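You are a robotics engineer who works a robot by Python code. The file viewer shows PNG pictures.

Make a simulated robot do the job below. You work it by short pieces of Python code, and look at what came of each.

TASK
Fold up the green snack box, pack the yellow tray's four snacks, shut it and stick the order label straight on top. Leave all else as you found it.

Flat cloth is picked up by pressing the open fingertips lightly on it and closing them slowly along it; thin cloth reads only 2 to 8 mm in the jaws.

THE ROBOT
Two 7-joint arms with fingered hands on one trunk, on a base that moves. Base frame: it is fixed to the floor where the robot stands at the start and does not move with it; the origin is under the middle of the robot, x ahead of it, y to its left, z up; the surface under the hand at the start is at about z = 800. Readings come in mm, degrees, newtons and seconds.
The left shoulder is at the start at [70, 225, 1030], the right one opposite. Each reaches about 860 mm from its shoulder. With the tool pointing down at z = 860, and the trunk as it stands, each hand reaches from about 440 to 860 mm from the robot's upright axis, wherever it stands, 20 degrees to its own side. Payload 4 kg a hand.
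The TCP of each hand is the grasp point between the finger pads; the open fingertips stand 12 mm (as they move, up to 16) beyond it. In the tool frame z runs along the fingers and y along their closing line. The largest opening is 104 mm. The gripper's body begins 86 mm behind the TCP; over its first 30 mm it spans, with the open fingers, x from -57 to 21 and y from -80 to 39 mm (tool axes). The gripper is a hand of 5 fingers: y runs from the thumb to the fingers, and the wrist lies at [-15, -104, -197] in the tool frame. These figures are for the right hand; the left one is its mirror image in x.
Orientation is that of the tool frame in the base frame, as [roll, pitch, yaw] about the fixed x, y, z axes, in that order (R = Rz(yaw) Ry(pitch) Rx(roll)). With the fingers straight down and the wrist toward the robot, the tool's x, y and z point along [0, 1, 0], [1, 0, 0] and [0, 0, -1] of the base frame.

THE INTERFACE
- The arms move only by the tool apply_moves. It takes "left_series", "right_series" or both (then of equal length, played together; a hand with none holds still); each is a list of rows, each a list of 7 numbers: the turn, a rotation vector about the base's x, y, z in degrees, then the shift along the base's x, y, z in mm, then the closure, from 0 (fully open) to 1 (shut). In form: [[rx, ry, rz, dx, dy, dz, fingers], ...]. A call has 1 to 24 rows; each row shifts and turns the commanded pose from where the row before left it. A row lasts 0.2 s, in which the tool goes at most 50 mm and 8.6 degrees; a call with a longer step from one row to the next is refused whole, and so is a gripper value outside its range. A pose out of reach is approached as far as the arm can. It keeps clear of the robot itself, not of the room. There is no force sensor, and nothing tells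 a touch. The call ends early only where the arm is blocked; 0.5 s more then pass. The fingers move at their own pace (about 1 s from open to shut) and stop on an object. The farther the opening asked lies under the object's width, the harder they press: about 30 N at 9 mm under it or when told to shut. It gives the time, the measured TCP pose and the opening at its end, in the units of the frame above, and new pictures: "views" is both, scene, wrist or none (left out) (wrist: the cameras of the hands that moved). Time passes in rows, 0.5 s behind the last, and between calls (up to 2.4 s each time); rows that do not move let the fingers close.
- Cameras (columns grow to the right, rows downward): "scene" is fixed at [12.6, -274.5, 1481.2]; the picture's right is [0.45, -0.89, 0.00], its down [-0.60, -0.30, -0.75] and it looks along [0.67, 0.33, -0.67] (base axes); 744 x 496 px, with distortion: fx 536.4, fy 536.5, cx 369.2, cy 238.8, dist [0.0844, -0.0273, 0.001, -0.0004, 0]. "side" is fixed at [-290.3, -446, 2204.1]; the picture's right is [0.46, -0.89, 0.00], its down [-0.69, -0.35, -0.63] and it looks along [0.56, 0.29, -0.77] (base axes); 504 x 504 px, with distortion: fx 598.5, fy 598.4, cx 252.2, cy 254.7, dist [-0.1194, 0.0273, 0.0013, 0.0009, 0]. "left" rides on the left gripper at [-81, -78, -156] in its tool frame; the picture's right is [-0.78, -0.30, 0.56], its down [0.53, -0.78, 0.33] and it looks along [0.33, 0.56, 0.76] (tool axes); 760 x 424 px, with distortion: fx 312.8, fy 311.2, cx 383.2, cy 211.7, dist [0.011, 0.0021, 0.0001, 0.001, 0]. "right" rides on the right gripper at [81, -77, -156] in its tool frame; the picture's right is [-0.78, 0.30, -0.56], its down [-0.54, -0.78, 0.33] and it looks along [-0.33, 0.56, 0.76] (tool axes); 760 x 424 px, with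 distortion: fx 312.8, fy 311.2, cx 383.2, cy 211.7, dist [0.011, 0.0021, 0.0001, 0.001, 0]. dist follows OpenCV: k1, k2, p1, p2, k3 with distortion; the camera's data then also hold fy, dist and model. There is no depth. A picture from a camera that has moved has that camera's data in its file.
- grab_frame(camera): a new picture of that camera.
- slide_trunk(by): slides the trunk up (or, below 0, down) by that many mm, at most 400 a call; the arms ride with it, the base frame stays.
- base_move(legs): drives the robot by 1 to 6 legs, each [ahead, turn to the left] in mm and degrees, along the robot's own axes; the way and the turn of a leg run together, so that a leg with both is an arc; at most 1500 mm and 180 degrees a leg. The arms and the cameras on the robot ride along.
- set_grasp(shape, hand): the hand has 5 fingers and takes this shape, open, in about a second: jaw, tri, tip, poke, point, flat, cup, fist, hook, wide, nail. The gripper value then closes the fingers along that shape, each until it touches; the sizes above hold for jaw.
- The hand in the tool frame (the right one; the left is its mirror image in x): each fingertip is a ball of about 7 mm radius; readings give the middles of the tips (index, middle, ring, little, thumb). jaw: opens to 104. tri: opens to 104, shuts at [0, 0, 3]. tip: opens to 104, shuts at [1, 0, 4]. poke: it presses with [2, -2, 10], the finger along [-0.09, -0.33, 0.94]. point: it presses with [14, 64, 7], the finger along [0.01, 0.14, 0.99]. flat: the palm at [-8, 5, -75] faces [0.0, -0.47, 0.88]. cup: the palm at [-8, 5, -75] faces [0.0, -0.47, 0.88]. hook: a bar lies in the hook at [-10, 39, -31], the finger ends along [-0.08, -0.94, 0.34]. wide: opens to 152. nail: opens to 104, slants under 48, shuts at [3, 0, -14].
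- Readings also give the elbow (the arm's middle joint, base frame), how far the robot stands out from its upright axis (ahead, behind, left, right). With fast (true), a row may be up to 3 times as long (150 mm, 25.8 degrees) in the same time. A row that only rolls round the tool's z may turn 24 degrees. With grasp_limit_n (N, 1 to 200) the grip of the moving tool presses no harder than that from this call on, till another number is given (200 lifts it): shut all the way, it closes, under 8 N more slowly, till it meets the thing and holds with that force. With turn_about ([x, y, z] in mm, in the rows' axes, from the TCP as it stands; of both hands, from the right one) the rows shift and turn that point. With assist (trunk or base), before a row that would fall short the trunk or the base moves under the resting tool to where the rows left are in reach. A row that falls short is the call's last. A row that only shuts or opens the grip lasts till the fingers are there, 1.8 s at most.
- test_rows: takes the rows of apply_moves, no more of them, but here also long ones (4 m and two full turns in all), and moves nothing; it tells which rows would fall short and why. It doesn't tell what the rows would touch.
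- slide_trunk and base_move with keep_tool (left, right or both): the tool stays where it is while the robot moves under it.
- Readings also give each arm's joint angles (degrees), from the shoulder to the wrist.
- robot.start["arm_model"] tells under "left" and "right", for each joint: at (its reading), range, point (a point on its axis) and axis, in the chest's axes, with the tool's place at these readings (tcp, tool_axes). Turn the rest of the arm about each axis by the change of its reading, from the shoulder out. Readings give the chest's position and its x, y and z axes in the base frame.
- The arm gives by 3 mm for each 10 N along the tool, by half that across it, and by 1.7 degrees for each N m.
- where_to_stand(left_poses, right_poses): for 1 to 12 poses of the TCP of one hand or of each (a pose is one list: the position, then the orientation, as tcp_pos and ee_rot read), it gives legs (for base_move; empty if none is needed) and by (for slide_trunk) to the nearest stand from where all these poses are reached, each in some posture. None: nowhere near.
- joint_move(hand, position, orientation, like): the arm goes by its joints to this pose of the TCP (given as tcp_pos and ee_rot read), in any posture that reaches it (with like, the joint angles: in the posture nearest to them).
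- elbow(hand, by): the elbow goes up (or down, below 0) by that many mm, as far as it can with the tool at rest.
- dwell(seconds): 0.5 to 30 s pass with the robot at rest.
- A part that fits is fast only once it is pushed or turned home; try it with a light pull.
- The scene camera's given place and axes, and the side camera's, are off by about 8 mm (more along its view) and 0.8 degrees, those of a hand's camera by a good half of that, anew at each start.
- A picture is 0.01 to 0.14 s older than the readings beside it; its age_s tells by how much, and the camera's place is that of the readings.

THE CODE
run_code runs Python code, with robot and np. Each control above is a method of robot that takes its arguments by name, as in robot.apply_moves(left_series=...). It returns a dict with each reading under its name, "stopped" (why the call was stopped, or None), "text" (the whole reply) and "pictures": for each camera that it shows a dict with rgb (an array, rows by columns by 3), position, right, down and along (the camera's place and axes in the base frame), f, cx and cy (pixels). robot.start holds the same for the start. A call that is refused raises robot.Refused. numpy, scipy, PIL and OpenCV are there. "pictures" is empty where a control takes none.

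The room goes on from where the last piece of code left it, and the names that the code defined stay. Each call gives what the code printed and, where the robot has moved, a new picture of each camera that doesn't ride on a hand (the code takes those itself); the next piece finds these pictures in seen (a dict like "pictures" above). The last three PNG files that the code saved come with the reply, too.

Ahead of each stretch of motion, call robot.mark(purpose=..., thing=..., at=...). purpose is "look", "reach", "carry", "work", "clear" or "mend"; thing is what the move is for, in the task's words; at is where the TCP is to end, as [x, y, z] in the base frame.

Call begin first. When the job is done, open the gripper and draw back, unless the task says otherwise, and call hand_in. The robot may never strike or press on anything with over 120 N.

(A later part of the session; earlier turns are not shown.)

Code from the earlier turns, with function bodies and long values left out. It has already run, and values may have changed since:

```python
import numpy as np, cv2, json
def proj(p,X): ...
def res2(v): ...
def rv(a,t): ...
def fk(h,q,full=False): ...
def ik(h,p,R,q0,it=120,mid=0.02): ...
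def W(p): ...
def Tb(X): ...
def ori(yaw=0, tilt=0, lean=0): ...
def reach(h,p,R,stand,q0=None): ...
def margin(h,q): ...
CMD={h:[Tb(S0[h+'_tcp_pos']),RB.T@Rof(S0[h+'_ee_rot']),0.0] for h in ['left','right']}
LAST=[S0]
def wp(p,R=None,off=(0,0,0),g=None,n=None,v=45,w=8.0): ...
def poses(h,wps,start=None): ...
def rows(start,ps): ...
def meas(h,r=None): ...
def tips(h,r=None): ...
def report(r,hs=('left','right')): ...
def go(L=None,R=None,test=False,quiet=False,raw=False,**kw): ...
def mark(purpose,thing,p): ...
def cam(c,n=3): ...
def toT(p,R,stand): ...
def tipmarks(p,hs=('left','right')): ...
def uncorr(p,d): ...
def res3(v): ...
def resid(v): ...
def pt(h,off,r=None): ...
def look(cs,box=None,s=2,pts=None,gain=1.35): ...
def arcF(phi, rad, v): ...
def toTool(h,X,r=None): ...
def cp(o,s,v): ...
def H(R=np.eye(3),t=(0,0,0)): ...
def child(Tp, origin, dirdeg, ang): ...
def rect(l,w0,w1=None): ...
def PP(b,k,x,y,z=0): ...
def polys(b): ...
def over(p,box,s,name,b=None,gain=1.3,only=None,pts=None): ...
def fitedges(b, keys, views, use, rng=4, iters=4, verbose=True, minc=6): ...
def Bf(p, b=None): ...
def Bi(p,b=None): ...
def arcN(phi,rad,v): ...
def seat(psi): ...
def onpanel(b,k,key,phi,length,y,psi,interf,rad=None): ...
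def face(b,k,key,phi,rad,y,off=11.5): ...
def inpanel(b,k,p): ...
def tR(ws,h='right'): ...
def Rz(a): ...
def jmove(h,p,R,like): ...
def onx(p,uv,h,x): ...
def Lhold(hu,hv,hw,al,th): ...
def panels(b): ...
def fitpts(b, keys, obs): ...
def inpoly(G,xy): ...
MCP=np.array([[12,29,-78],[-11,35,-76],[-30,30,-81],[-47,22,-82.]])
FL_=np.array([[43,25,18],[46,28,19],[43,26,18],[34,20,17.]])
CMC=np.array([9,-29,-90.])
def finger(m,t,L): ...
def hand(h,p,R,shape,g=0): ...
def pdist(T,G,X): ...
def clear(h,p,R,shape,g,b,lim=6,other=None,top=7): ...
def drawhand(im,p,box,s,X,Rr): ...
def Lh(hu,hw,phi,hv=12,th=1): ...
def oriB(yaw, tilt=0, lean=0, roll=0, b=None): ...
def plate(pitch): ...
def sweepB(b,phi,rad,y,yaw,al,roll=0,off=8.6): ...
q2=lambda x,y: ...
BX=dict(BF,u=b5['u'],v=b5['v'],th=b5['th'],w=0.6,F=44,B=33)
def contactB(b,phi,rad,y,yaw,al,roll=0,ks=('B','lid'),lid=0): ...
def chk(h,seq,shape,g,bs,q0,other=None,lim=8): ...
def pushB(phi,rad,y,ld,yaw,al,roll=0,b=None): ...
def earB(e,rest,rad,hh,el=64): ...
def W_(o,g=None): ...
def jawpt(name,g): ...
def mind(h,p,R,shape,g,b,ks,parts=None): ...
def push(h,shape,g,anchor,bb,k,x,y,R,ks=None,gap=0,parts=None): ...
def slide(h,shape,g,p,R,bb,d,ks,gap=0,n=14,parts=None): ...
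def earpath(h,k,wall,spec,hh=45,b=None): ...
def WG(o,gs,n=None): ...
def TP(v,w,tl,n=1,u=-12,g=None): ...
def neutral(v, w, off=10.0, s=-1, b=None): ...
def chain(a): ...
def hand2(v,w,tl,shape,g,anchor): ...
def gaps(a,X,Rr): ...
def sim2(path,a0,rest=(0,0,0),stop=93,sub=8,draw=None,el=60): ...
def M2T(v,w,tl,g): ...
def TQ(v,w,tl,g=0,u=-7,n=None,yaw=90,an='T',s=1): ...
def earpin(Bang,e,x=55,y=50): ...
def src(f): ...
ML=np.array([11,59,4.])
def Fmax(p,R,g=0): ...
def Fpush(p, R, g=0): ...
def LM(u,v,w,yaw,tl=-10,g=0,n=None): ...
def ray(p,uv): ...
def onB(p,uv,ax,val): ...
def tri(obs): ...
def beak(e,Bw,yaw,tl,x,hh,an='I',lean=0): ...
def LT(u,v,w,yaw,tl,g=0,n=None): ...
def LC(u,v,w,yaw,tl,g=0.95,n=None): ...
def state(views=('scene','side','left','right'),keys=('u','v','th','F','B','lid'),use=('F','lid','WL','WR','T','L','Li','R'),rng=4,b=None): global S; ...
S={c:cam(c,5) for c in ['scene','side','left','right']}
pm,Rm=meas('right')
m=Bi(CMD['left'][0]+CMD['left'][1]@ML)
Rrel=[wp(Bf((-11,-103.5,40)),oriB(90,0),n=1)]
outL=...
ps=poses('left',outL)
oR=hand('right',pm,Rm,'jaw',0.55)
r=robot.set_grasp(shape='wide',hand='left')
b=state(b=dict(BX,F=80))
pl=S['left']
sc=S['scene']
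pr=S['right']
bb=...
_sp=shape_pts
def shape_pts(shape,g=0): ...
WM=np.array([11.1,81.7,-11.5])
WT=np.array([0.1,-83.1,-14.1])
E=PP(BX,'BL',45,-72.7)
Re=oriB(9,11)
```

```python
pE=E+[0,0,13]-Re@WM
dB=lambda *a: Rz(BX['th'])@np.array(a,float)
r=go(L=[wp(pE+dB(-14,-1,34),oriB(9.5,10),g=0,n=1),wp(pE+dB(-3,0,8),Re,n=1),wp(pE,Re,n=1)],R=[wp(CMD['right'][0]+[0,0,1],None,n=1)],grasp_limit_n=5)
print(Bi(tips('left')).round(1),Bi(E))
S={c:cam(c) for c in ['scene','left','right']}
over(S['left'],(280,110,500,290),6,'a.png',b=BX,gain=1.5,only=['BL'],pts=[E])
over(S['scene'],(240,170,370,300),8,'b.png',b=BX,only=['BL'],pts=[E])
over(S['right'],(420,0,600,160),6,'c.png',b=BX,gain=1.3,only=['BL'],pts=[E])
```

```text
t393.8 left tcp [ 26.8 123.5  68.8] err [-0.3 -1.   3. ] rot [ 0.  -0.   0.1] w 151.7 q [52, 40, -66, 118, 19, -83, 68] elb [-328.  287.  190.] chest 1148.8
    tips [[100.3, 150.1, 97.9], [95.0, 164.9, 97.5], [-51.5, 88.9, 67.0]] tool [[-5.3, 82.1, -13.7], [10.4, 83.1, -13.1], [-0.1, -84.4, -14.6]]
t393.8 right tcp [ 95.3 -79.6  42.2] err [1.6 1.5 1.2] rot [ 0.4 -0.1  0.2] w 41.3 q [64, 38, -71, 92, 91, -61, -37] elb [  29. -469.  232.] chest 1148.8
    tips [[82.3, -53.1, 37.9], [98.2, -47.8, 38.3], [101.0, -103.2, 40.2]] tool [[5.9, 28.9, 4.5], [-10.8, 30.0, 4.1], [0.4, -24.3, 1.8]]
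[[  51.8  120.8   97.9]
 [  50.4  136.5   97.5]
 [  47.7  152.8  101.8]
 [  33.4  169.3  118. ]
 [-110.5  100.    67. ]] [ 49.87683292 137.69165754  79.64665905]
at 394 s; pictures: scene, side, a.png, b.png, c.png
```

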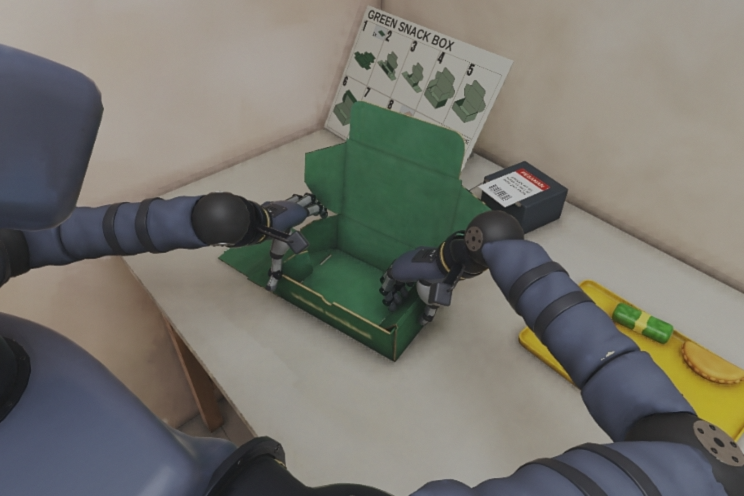

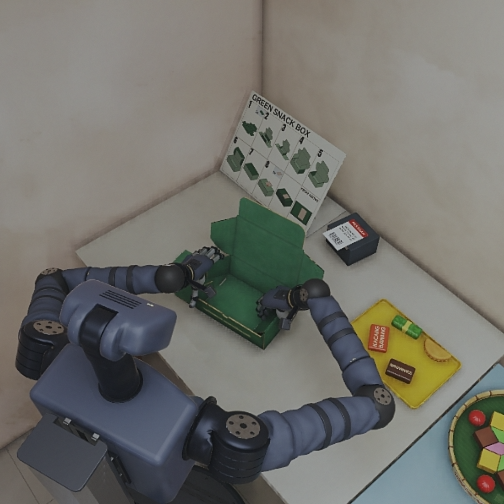

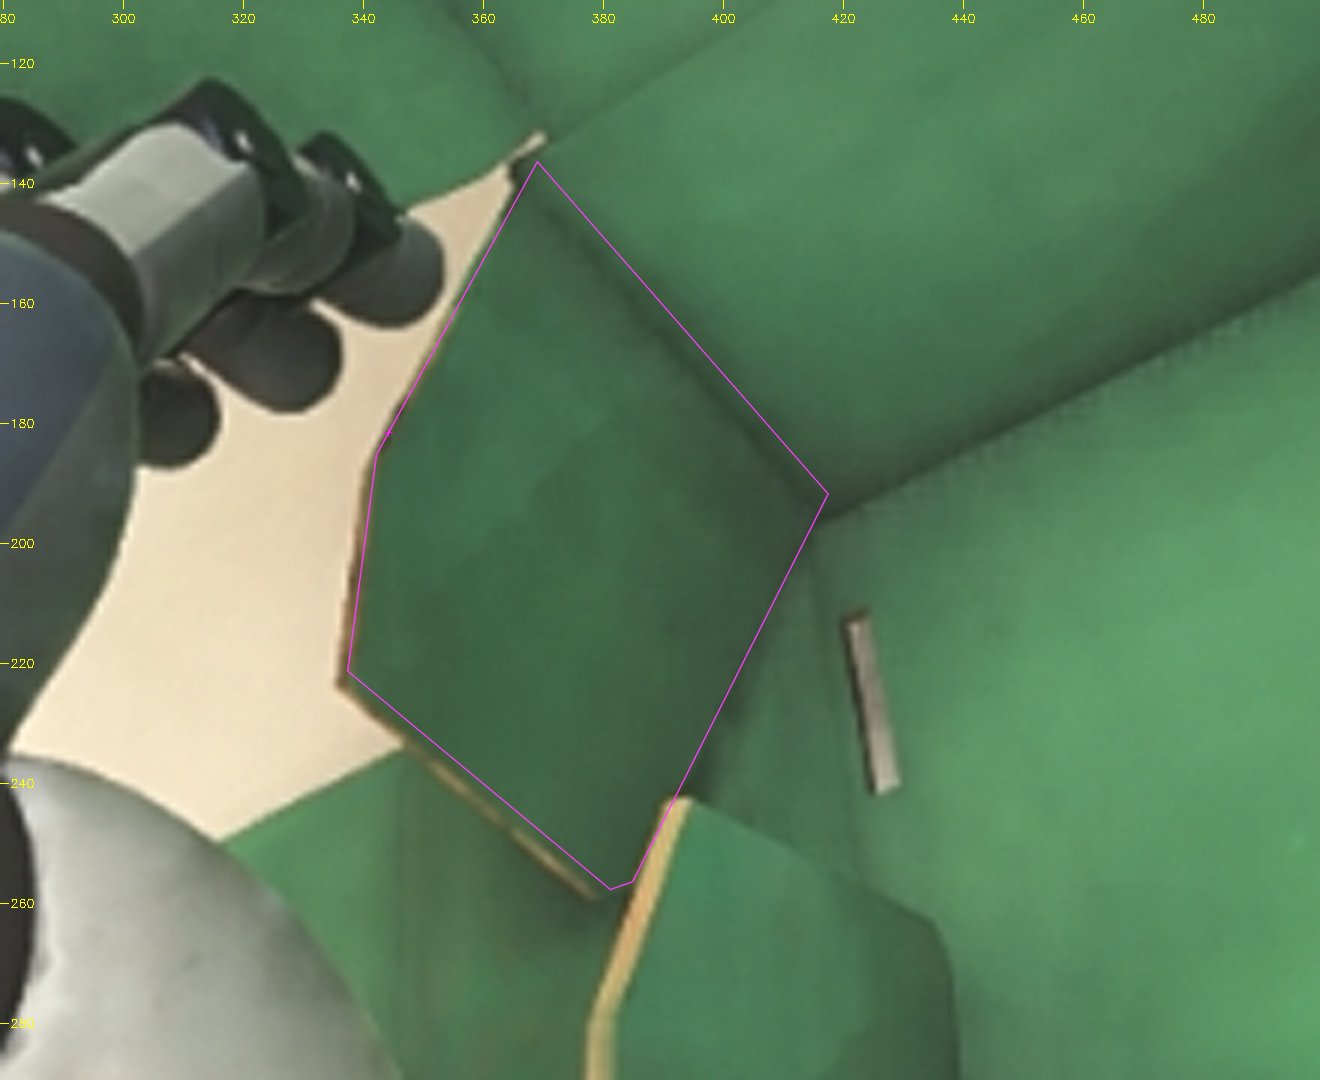

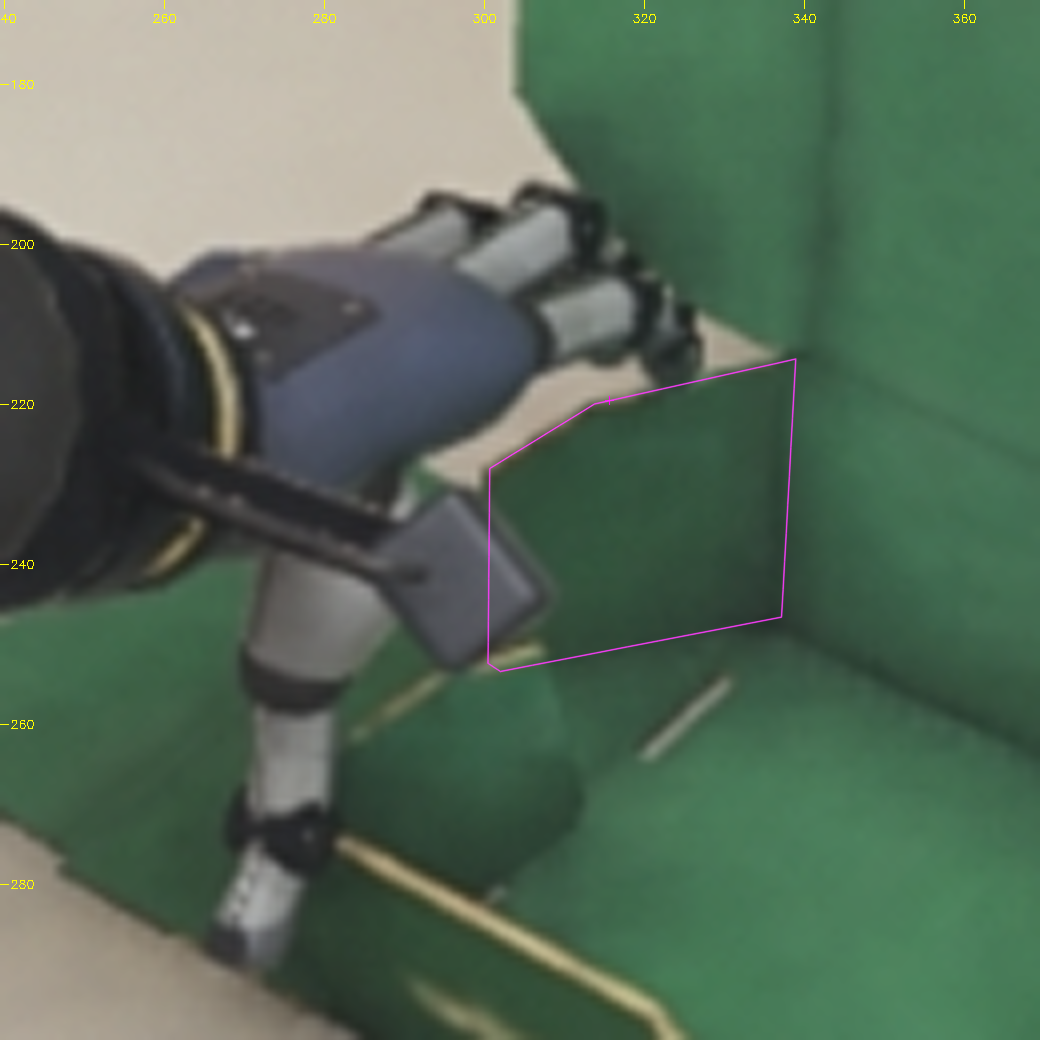

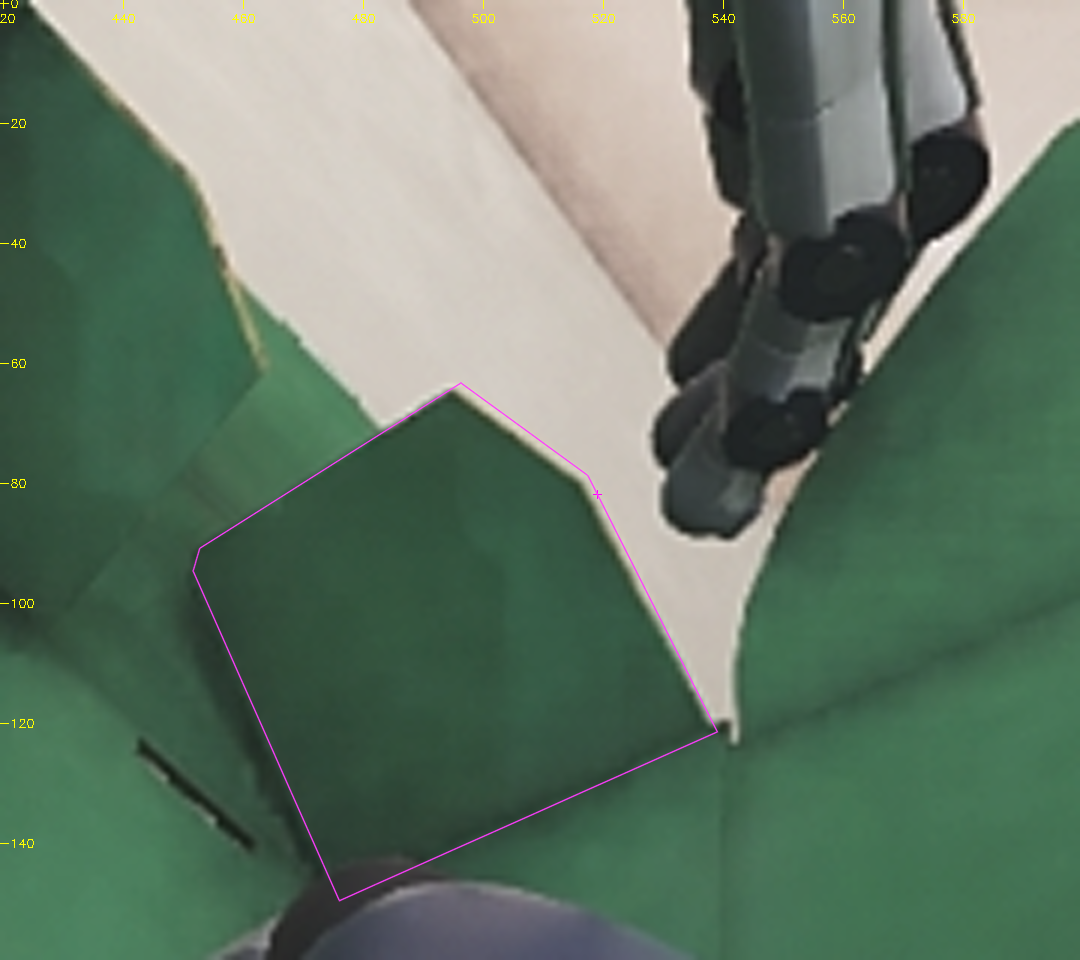

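```python
pl,pr,sc=S['left'],S['right'],S['scene']
I_=Bi(tri([(pl,(344.5,155)),(pr,(538.5,81.5)),(sc,(323.3,213.5))])); M_=Bi(tri([(pl,(327.5,169)),(pr,(535.5,72.5))]))
C_=Bi(tri([(pl,(340.5,187)),(pr,(516.5,79.7)),(sc,(313.5,220.5))])); H_=Bi(tri([(pl,(365.5,139.5)),(pr,(538,120.5))]))
print(I_,M_,C_,H_)
print(proj(pl,W(tips('left')[:2])),proj(pr,W(tips('left')[:2])))
```

```text
[ 54.76114445 122.71265462  96.89683221] [ 53.45269198 140.63191059  94.86971915] [ 47.97472871 141.90019234  77.86339553] [ 89.82388633 119.38672466  74.8086892 ]
[[344.65228517 154.69140251]
 [328.73579232 167.01192557]] [[536.96702158  80.00220691]
 [535.94159016  70.71554023]]
at 394 s; pictures: none, as the robot has not moved
```

```python
p1=CMD['left'][0]+dB(0,0.7,-14)
mark('work','green snack box front and back walls (hold both upright)',p1)
r=go(L=[wp(p1,None,n=1),wp(p1+dB(1,0,0),None,g=0.08,n=1),wp(p1+dB(2,0,0),None,g=0.15,n=1),wp(p1+dB(3,0,0),None,g=0.22,n=1)],grasp_limit_n=7)
report(r,('right',)); print(Bi(tips('left')).round(1)); print(Bi(tips('right')).round(1))
b=state(b=dict(BX,F=87,B=87),rng=7)
over(S['scene'],(190,80,510,370),4,'b.png',b=b)
over(S['left'],(200,0,760,424),2,'a.png',b=b,gain=1.5)
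over(S['right'],(200,0,600,280),4,'c.png',b=None,gain=1.5)
```

```text
t395.1 left tcp [ 30.  125.9  57.9] err [ 0.2 -0.   6.1] rot [ 0.6 -1.5  0.2] w 139.8 q [51, 40, -67, 117, 16, -80, 70] elb [-336.  287.  190.] chest 1150.8
    tips [[91.3, 146.8, 75.3], [94.4, 167.2, 83.6], [-44.4, 92.8, 52.4]] tool [[-5.7, 66.7, -2.9], [11.7, 79.4, -8.6], [-0.1, -80.7, -12.4]]
t395.1 right tcp [ 95.2 -79.7  42.2] err [1.6 1.4 1.2] rot [ 0.4 -0.1 -0. ] w 41.3 q [63, 38, -71, 92, 91, -61, -37] elb [  26. -469.  234.] chest 1150.8
    tips [[82.4, -53.1, 37.9], [98.3, -47.9, 38.3], [100.9, -103.3, 40.2]] tool [[5.9, 28.9, 4.5], [-10.8, 30.0, 4.1], [0.4, -24.3, 1.8]]
[[  42.2  119.9   75.3]
 [  50.5  138.9   83.6]
 [  38.6  151.9   77.9]
 [  28.5  166.5   96.9]
 [-102.7  102.    52.4]]
[[ -16.9  -71.3   37.9]
 [  -0.2  -70.3   38.3]
 [  17.2  -73.3   42.6]
 [  31.4  -73.8   54.5]
 [ -11.7 -124.5   40.2]]
{'u': 80.7, 'v': 19.8, 'th': 14.3, 'F': 90.6, 'B': 82.0, 'lid': -0.9} n 902 med 0.73
at 396 s; pictures: scene, side, b.png, a.png, c.png
```

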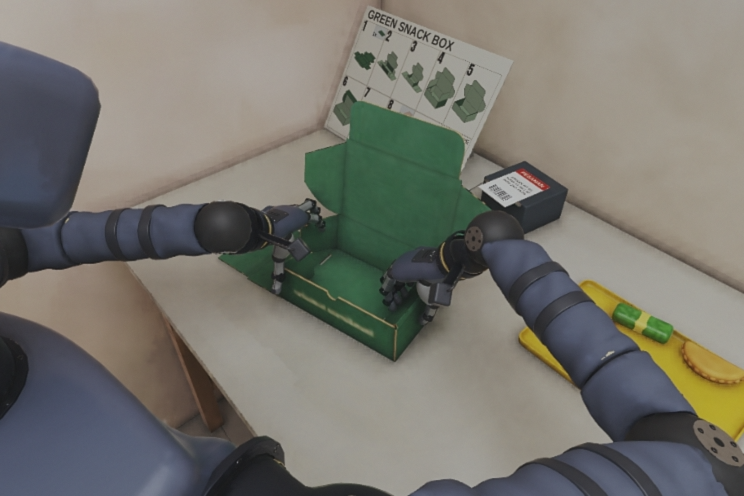

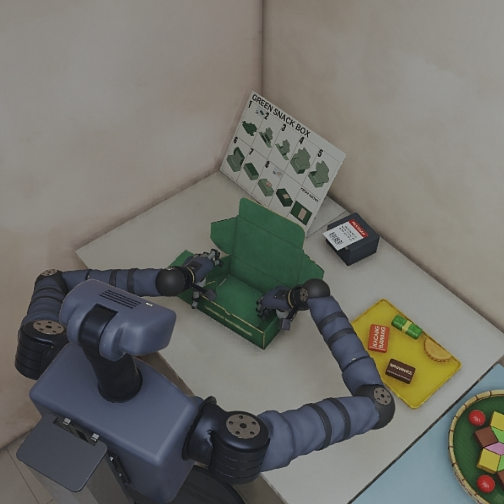

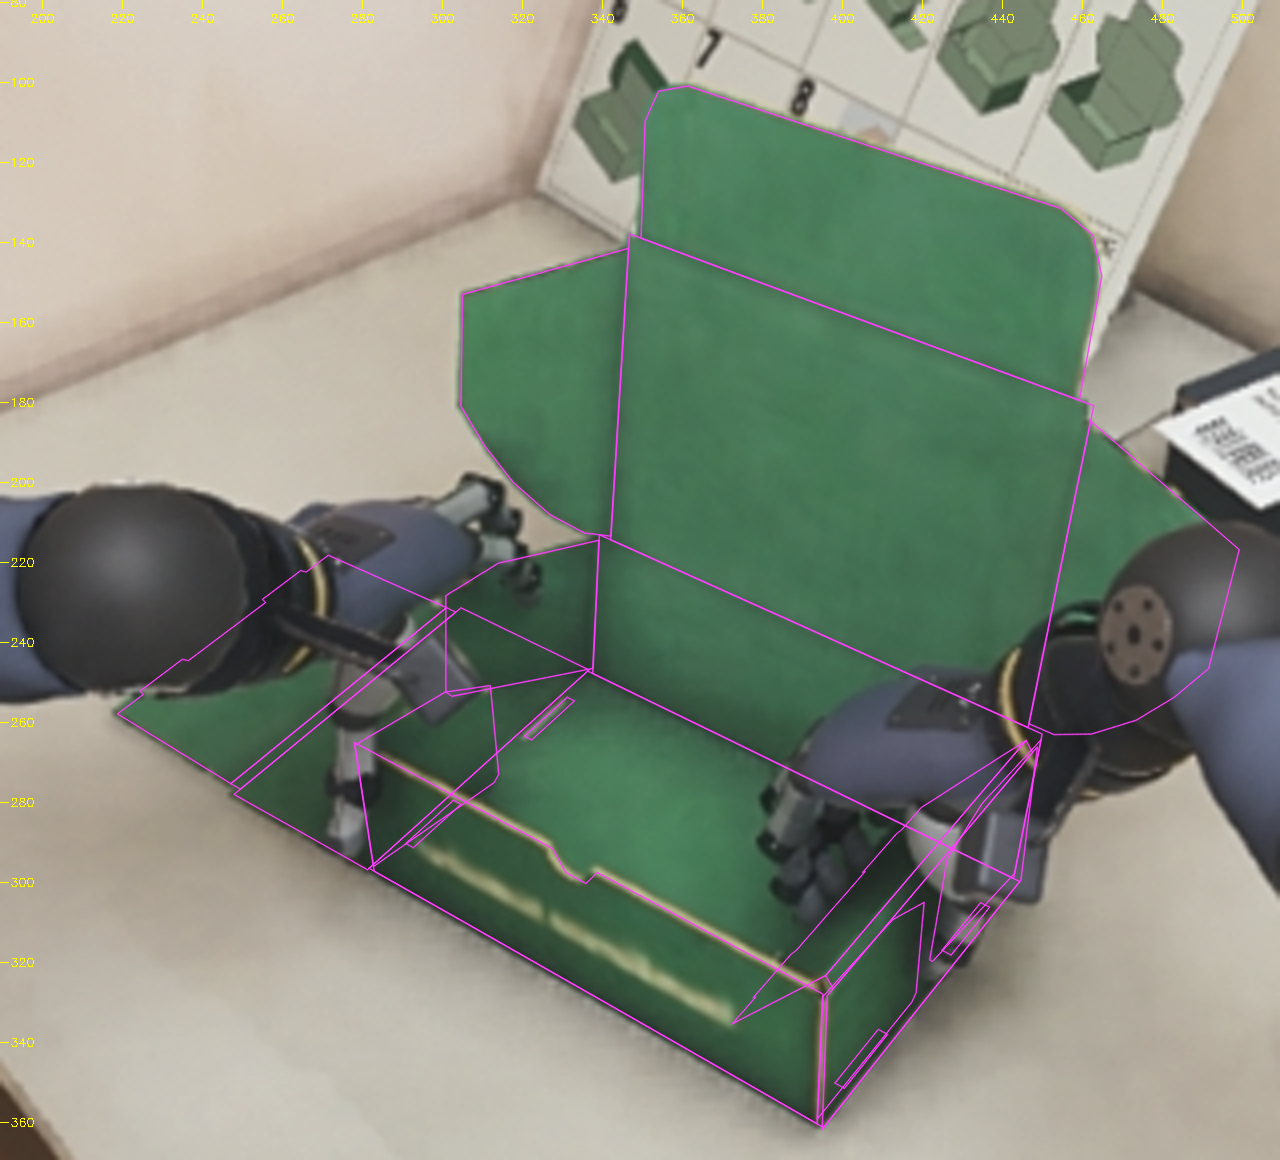

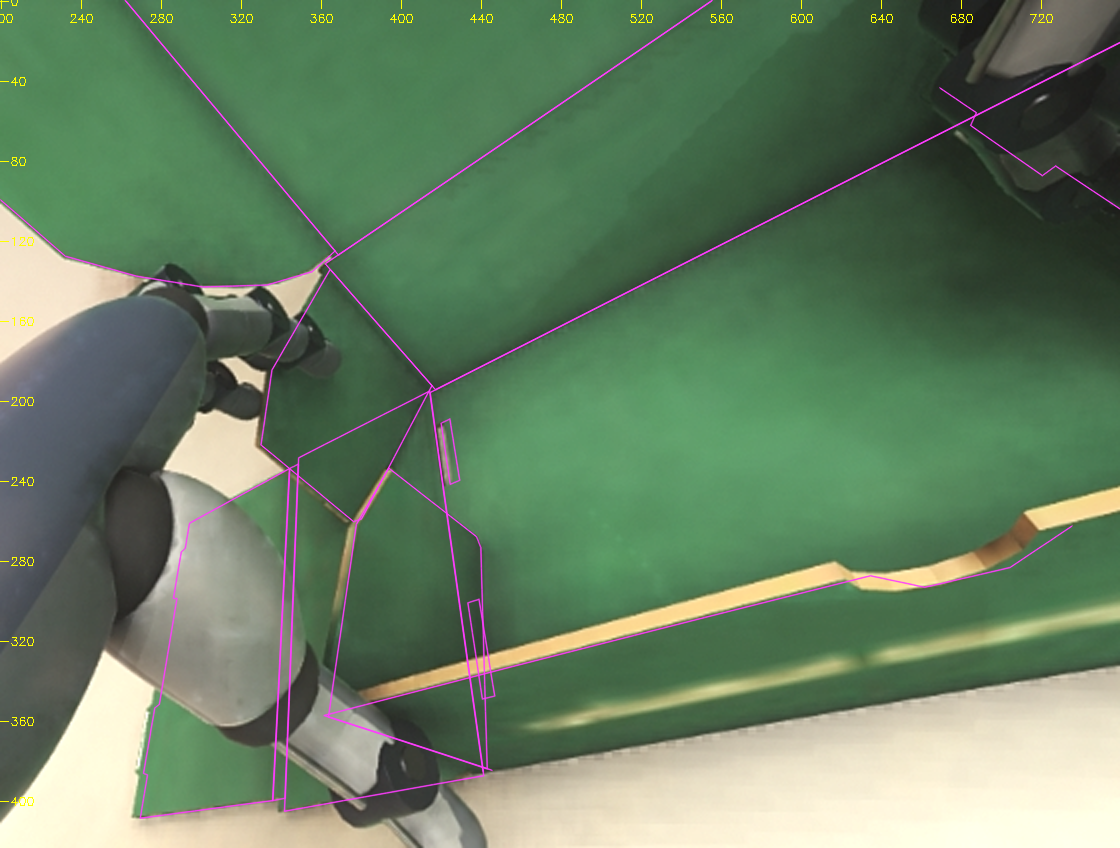

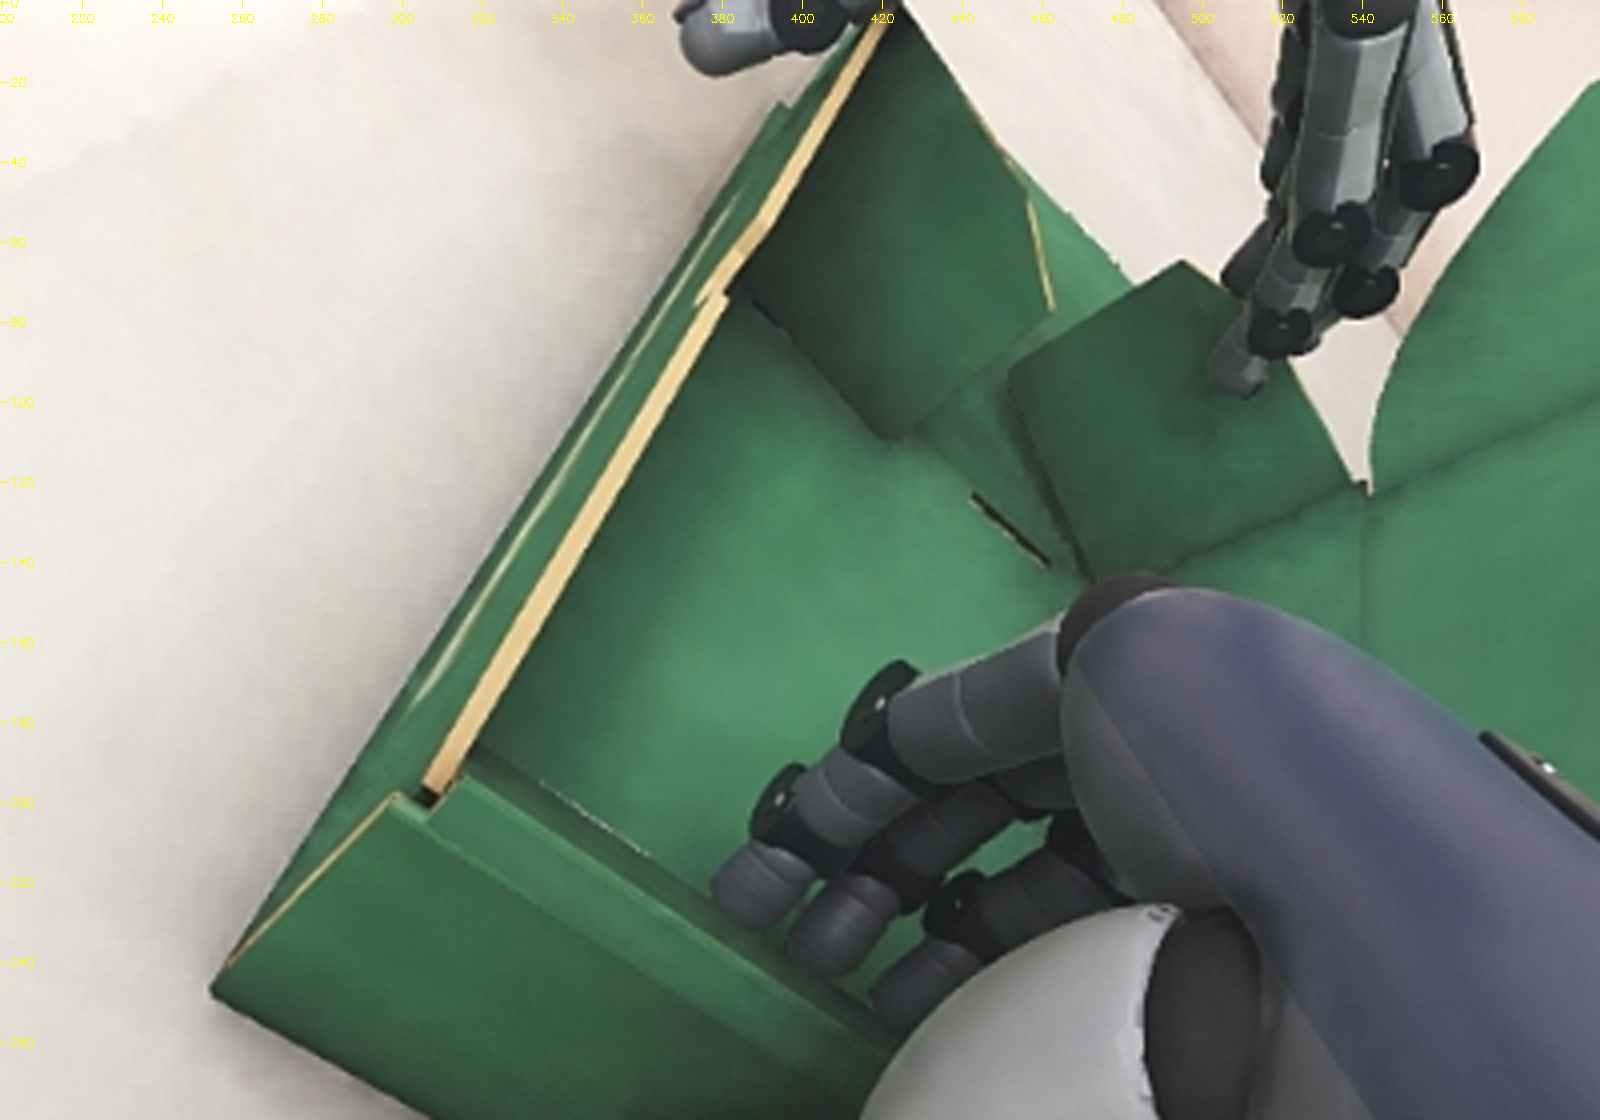

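```python
r=go(R=[wp(CMD['right'][0]+dB(0,3,1),None,n=1)],grasp_limit_n=4,quiet=True)
p1=CMD['left'][0].copy()
r=go(L=[wp(p1+dB(-3,0,-1),None,g=0.25,n=1),wp(p1+dB(-6,0,-2),None,g=0.28,n=1)],grasp_limit_n=10)
report(r,('right',)); print(Bi(tips('left')).round(1)); print(Bi(tips('right')).round(1))
b=state(b=dict(BX,F=90,B=86),rng=7)
over(S['scene'],(190,80,510,370),4,'b.png',b=b)
over(S['left'],(200,0,760,424),2,'a.png',b=b,gain=1.5)
over(S['right'],(200,0,600,280),4,'c.png',b=None,gain=1.5)
```

```text
t397.1 left tcp [ 26.7 123.6  55.1] err [ 2.6 -0.8  5.3] rot [ 0.6 -1.4  0. ] w 139.4 q [50, 41, -67, 118, 16, -80, 70] elb [-338.  286.  188.] chest 1150.8
    tips [[87.1, 143.1, 70.5], [93.8, 164.3, 82.5], [-44.3, 92.0, 48.1]] tool [[-6.4, 65.0, -1.4], [10.3, 81.9, -9.9], [-0.4, -77.3, -10.0]]
t397.1 right tcp [ 93.7 -79.2  42.5] err [ 0.8 -1.   0.5] rot [ 0.2 -0.   0.1] w 40.2 q [64, 38, -71, 92, 90, -61, -36] elb [  30. -465.  235.] chest 1150.8
    tips [[80.5, -54.2, 38.9], [96.6, -48.3, 39.0], [99.5, -103.1, 40.3]] tool [[6.5, 27.5, 3.7], [-10.5, 29.2, 3.6], [0.4, -24.6, 2.1]]
[[  37.3  117.3   70.5]
 [  49.1  136.1   82.5]
 [  32.9  152.1   72.9]
 [  23.8  165.4   92.1]
 [-102.7  101.2   48.1]]
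[[ -18.9  -71.8   38.9]
 [  -1.9  -70.2   39. ]
 [  15.8  -73.3   42.4]
 [  30.6  -76.1   54.3]
 [ -13.  -123.9   40.3]]
{'u': 80.2, 'v': 20.6, 'th': 14.5, 'F': 89.4, 'B': 81.4, 'lid': -0.3} n 893 med 0.51
at 397 s; pictures: scene, side, b.png, a.png, c.png
```

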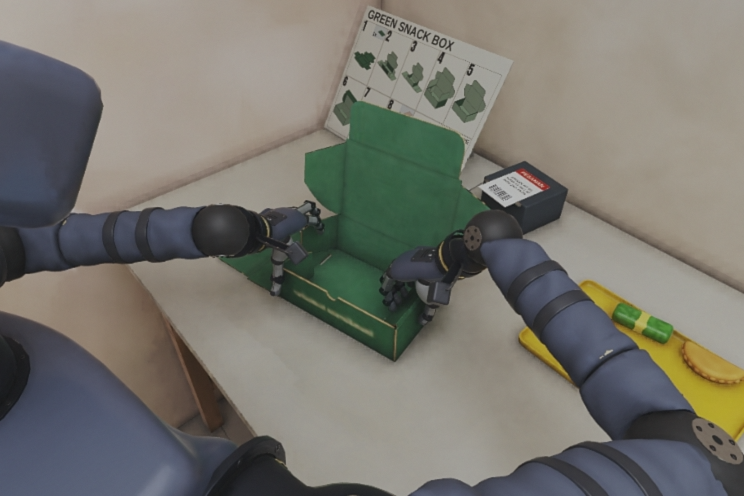

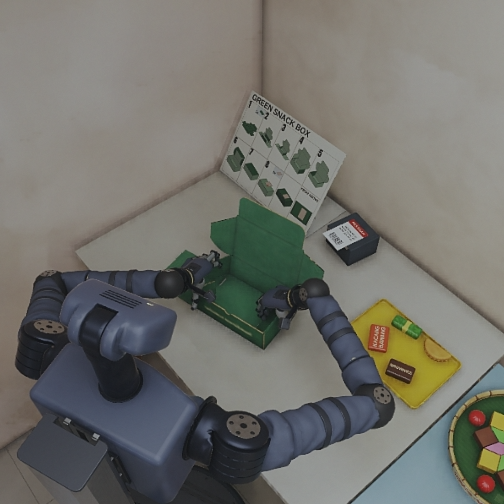

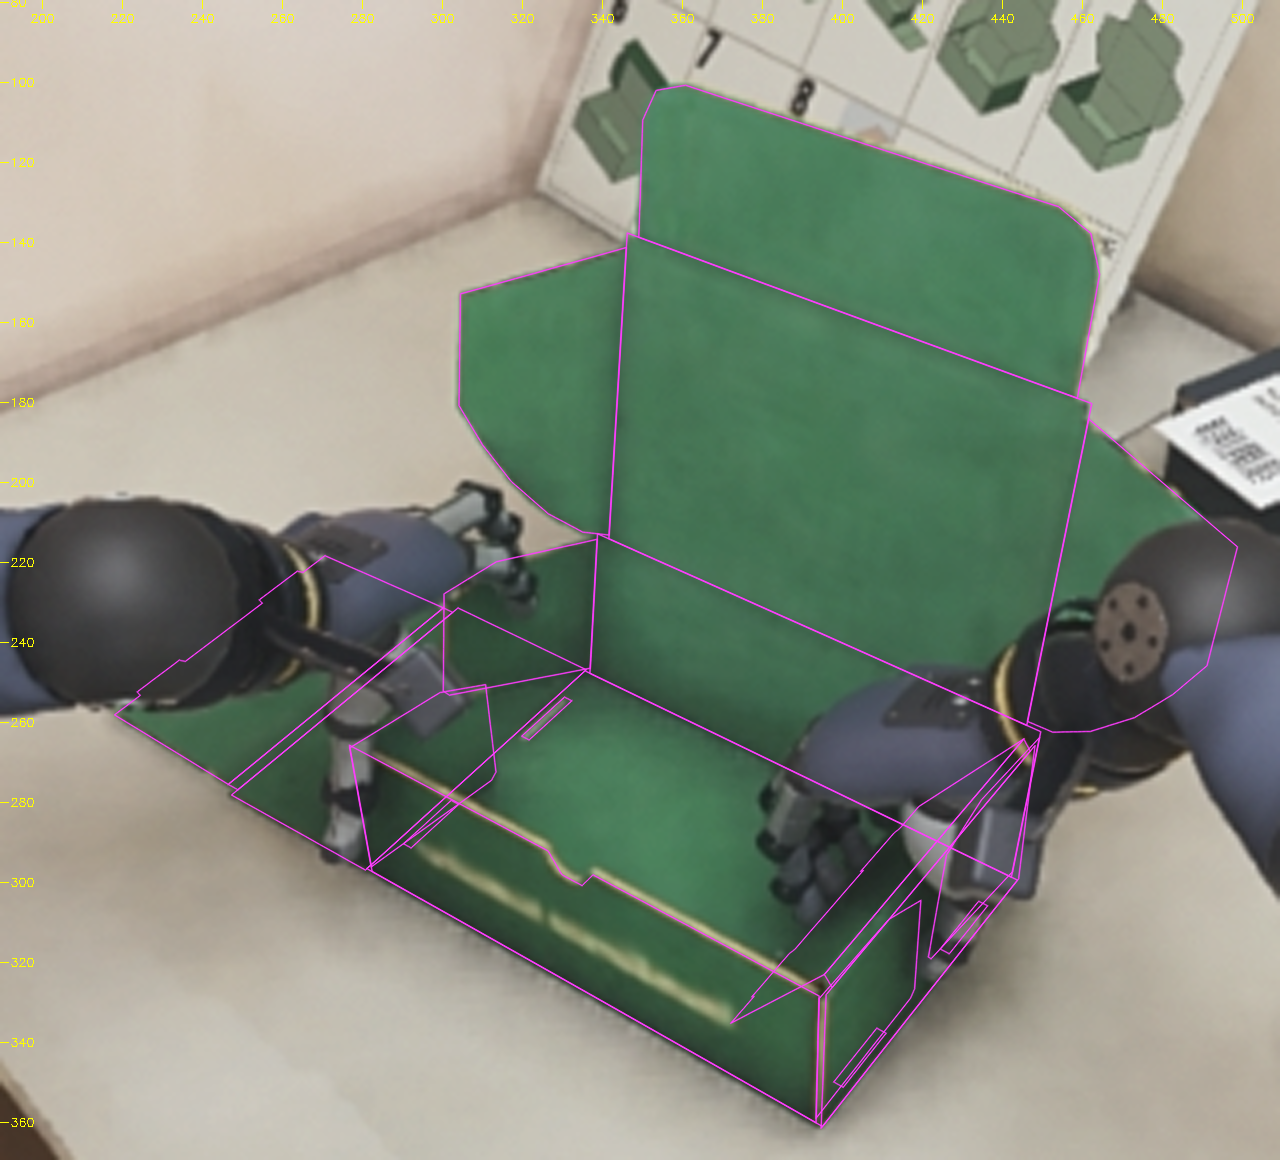

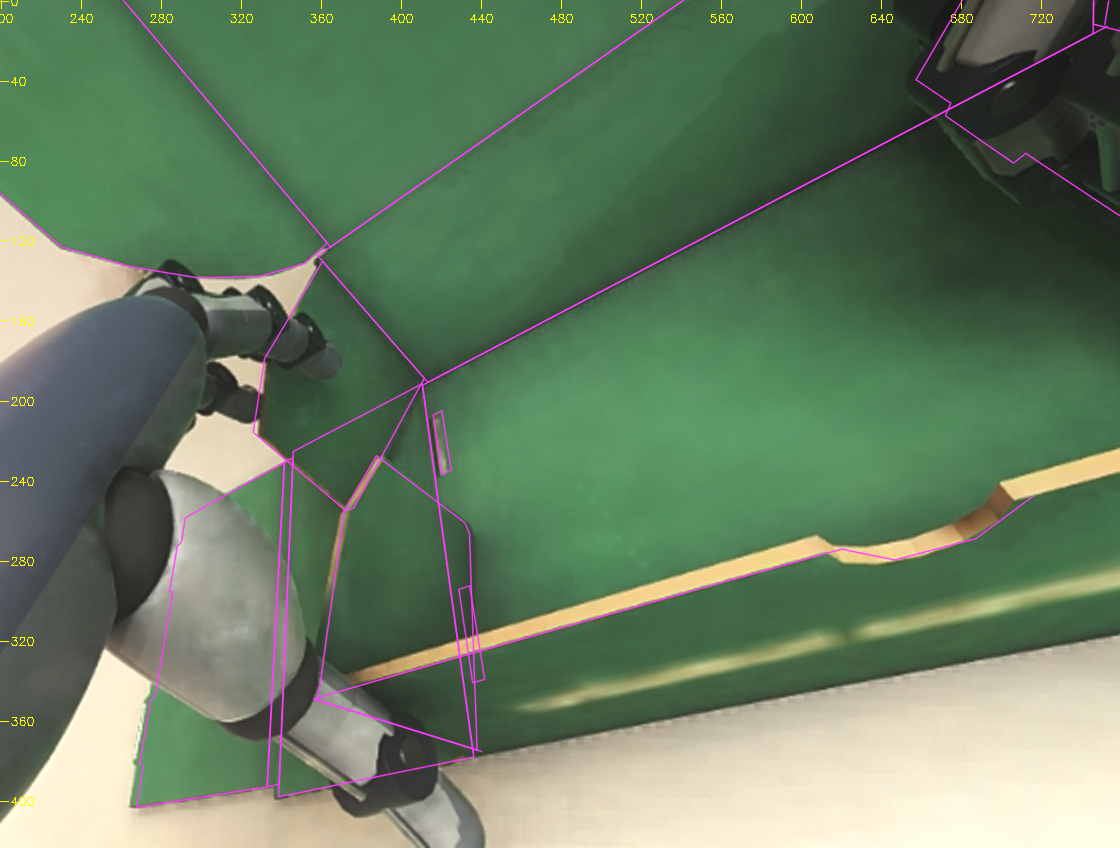

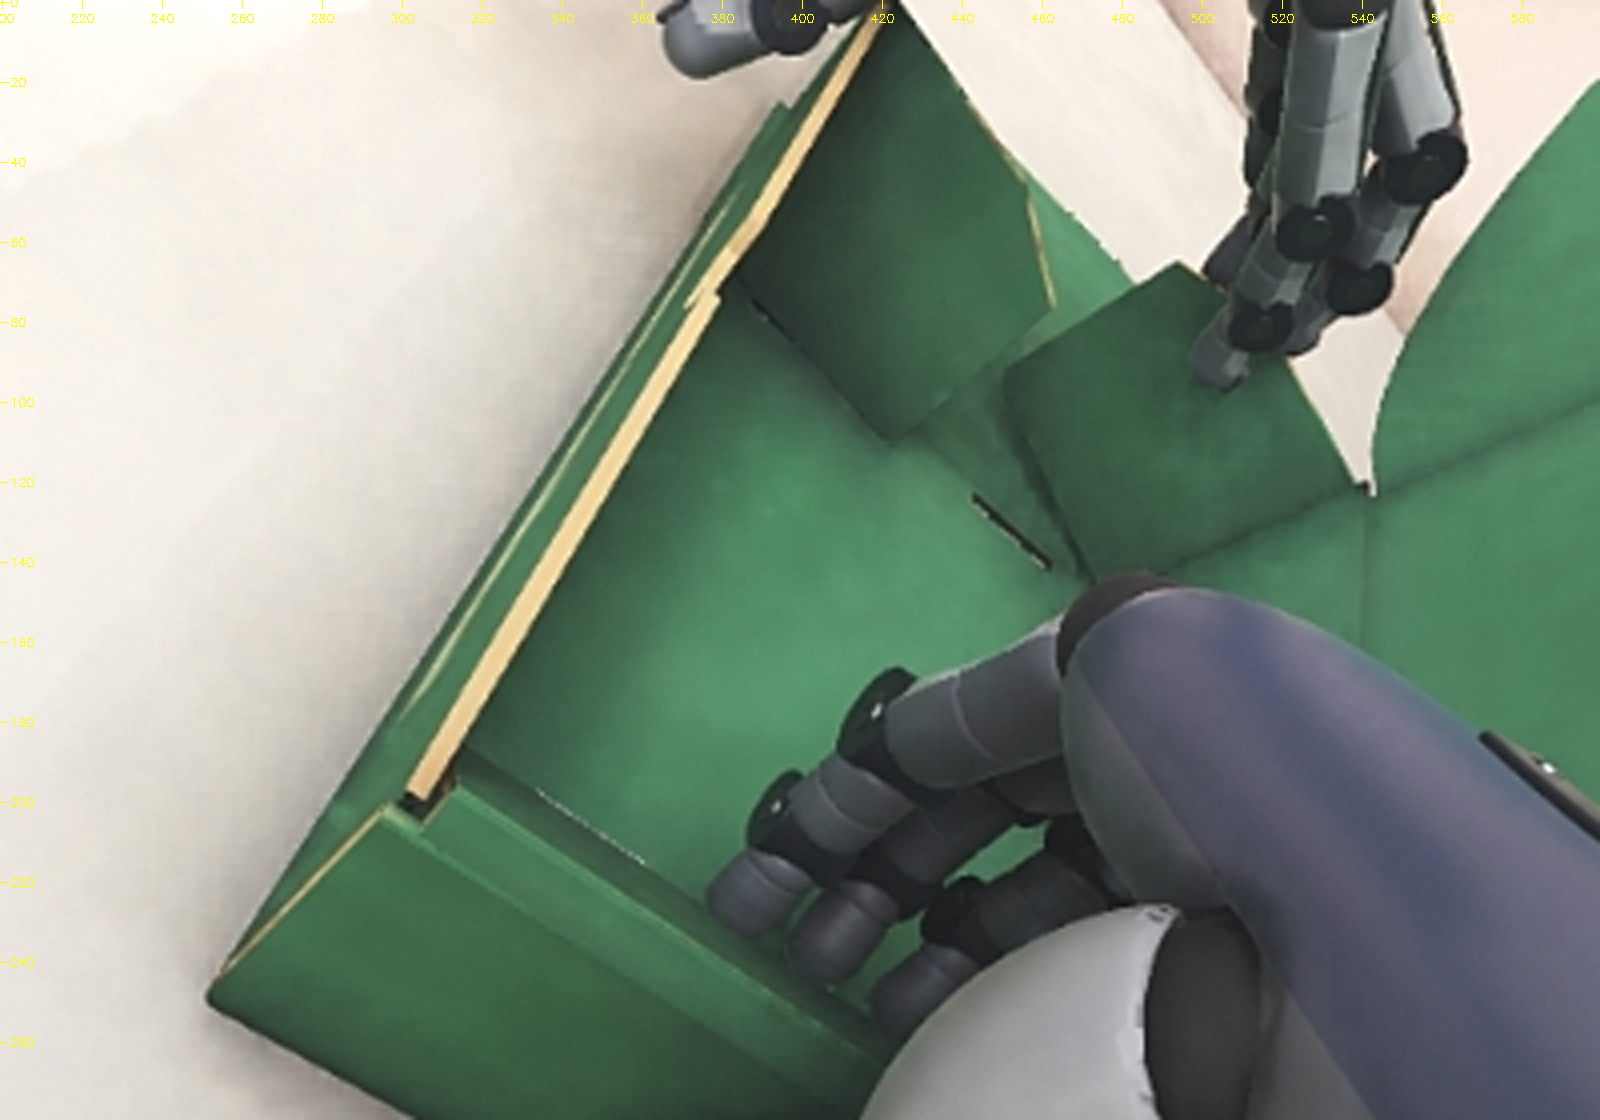

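```python
mark('mend','green snack box right inner wall (ease off the back ear)',CMD['right'][0]+dB(0,4,2))
r=go(R=[wp(CMD['right'][0]+dB(0,4,2),None,g=0.54,n=1)],grasp_limit_n=10)
report(r,('left',)); print(Bi(tips('left')).round(1)); print(Bi(tips('right')).round(1))
b=state(b=dict(BX,F=90,B=86),rng=7)
over(S['scene'],(190,80,510,370),4,'b.png',b=b)
over(S['left'],(200,0,760,424),2,'a.png',b=b,gain=1.5)
over(S['right'],(200,0,600,280),4,'c.png',b=None,gain=1.5)
```

```text
t397.7 right tcp [ 93.5 -75.3  44.5] err [ 1.6 -1.   0.5] rot [0.1 0.  0.1] w 43.9 q [64, 37, -71, 92, 90, -61, -36] elb [  31. -467.  238.] chest 1150.8
    tips [[80.1, -47.5, 41.0], [96.5, -44.1, 40.4], [101.5, -103.3, 41.9]] tool [[6.0, 30.3, 3.6], [-10.7, 29.5, 4.2], [-0.8, -29.1, 2.5]]
t397.7 left tcp [ 25.1 123.8  56.3] err [ 1.  -0.7  6.5] rot [ 0.7 -1.6  0.3] w 139.2 q [50, 41, -67, 118, 15, -80, 70] elb [-342.  287.  188.] chest 1150.8
    tips [[85.3, 143.5, 72.1], [89.9, 163.5, 82.3], [-45.5, 92.1, 47.7]] tool [[-6.4, 65.0, -1.4], [10.0, 79.3, -8.6], [-0.3, -77.3, -8.7]]
[[  35.6  118.2   72.1]
 [  45.2  136.4   82.3]
 [  31.1  153.    74.5]
 [  21.9  166.2   93.6]
 [-103.9  101.5   47.7]]
[[ -17.7  -65.3   41. ]
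 [  -1.   -66.1   40.4]
 [  16.5  -67.    44. ]
 [  31.1  -69.4   56.7]
 [ -11.1 -124.7   41.9]]
{'u': 80.4, 'v': 21.0, 'th': 14.5, 'F': 90.5, 'B': 85.8, 'lid': 0.1} n 871 med 0.73
at 398 s; pictures: scene, side, b.png, a.png, c.png
```

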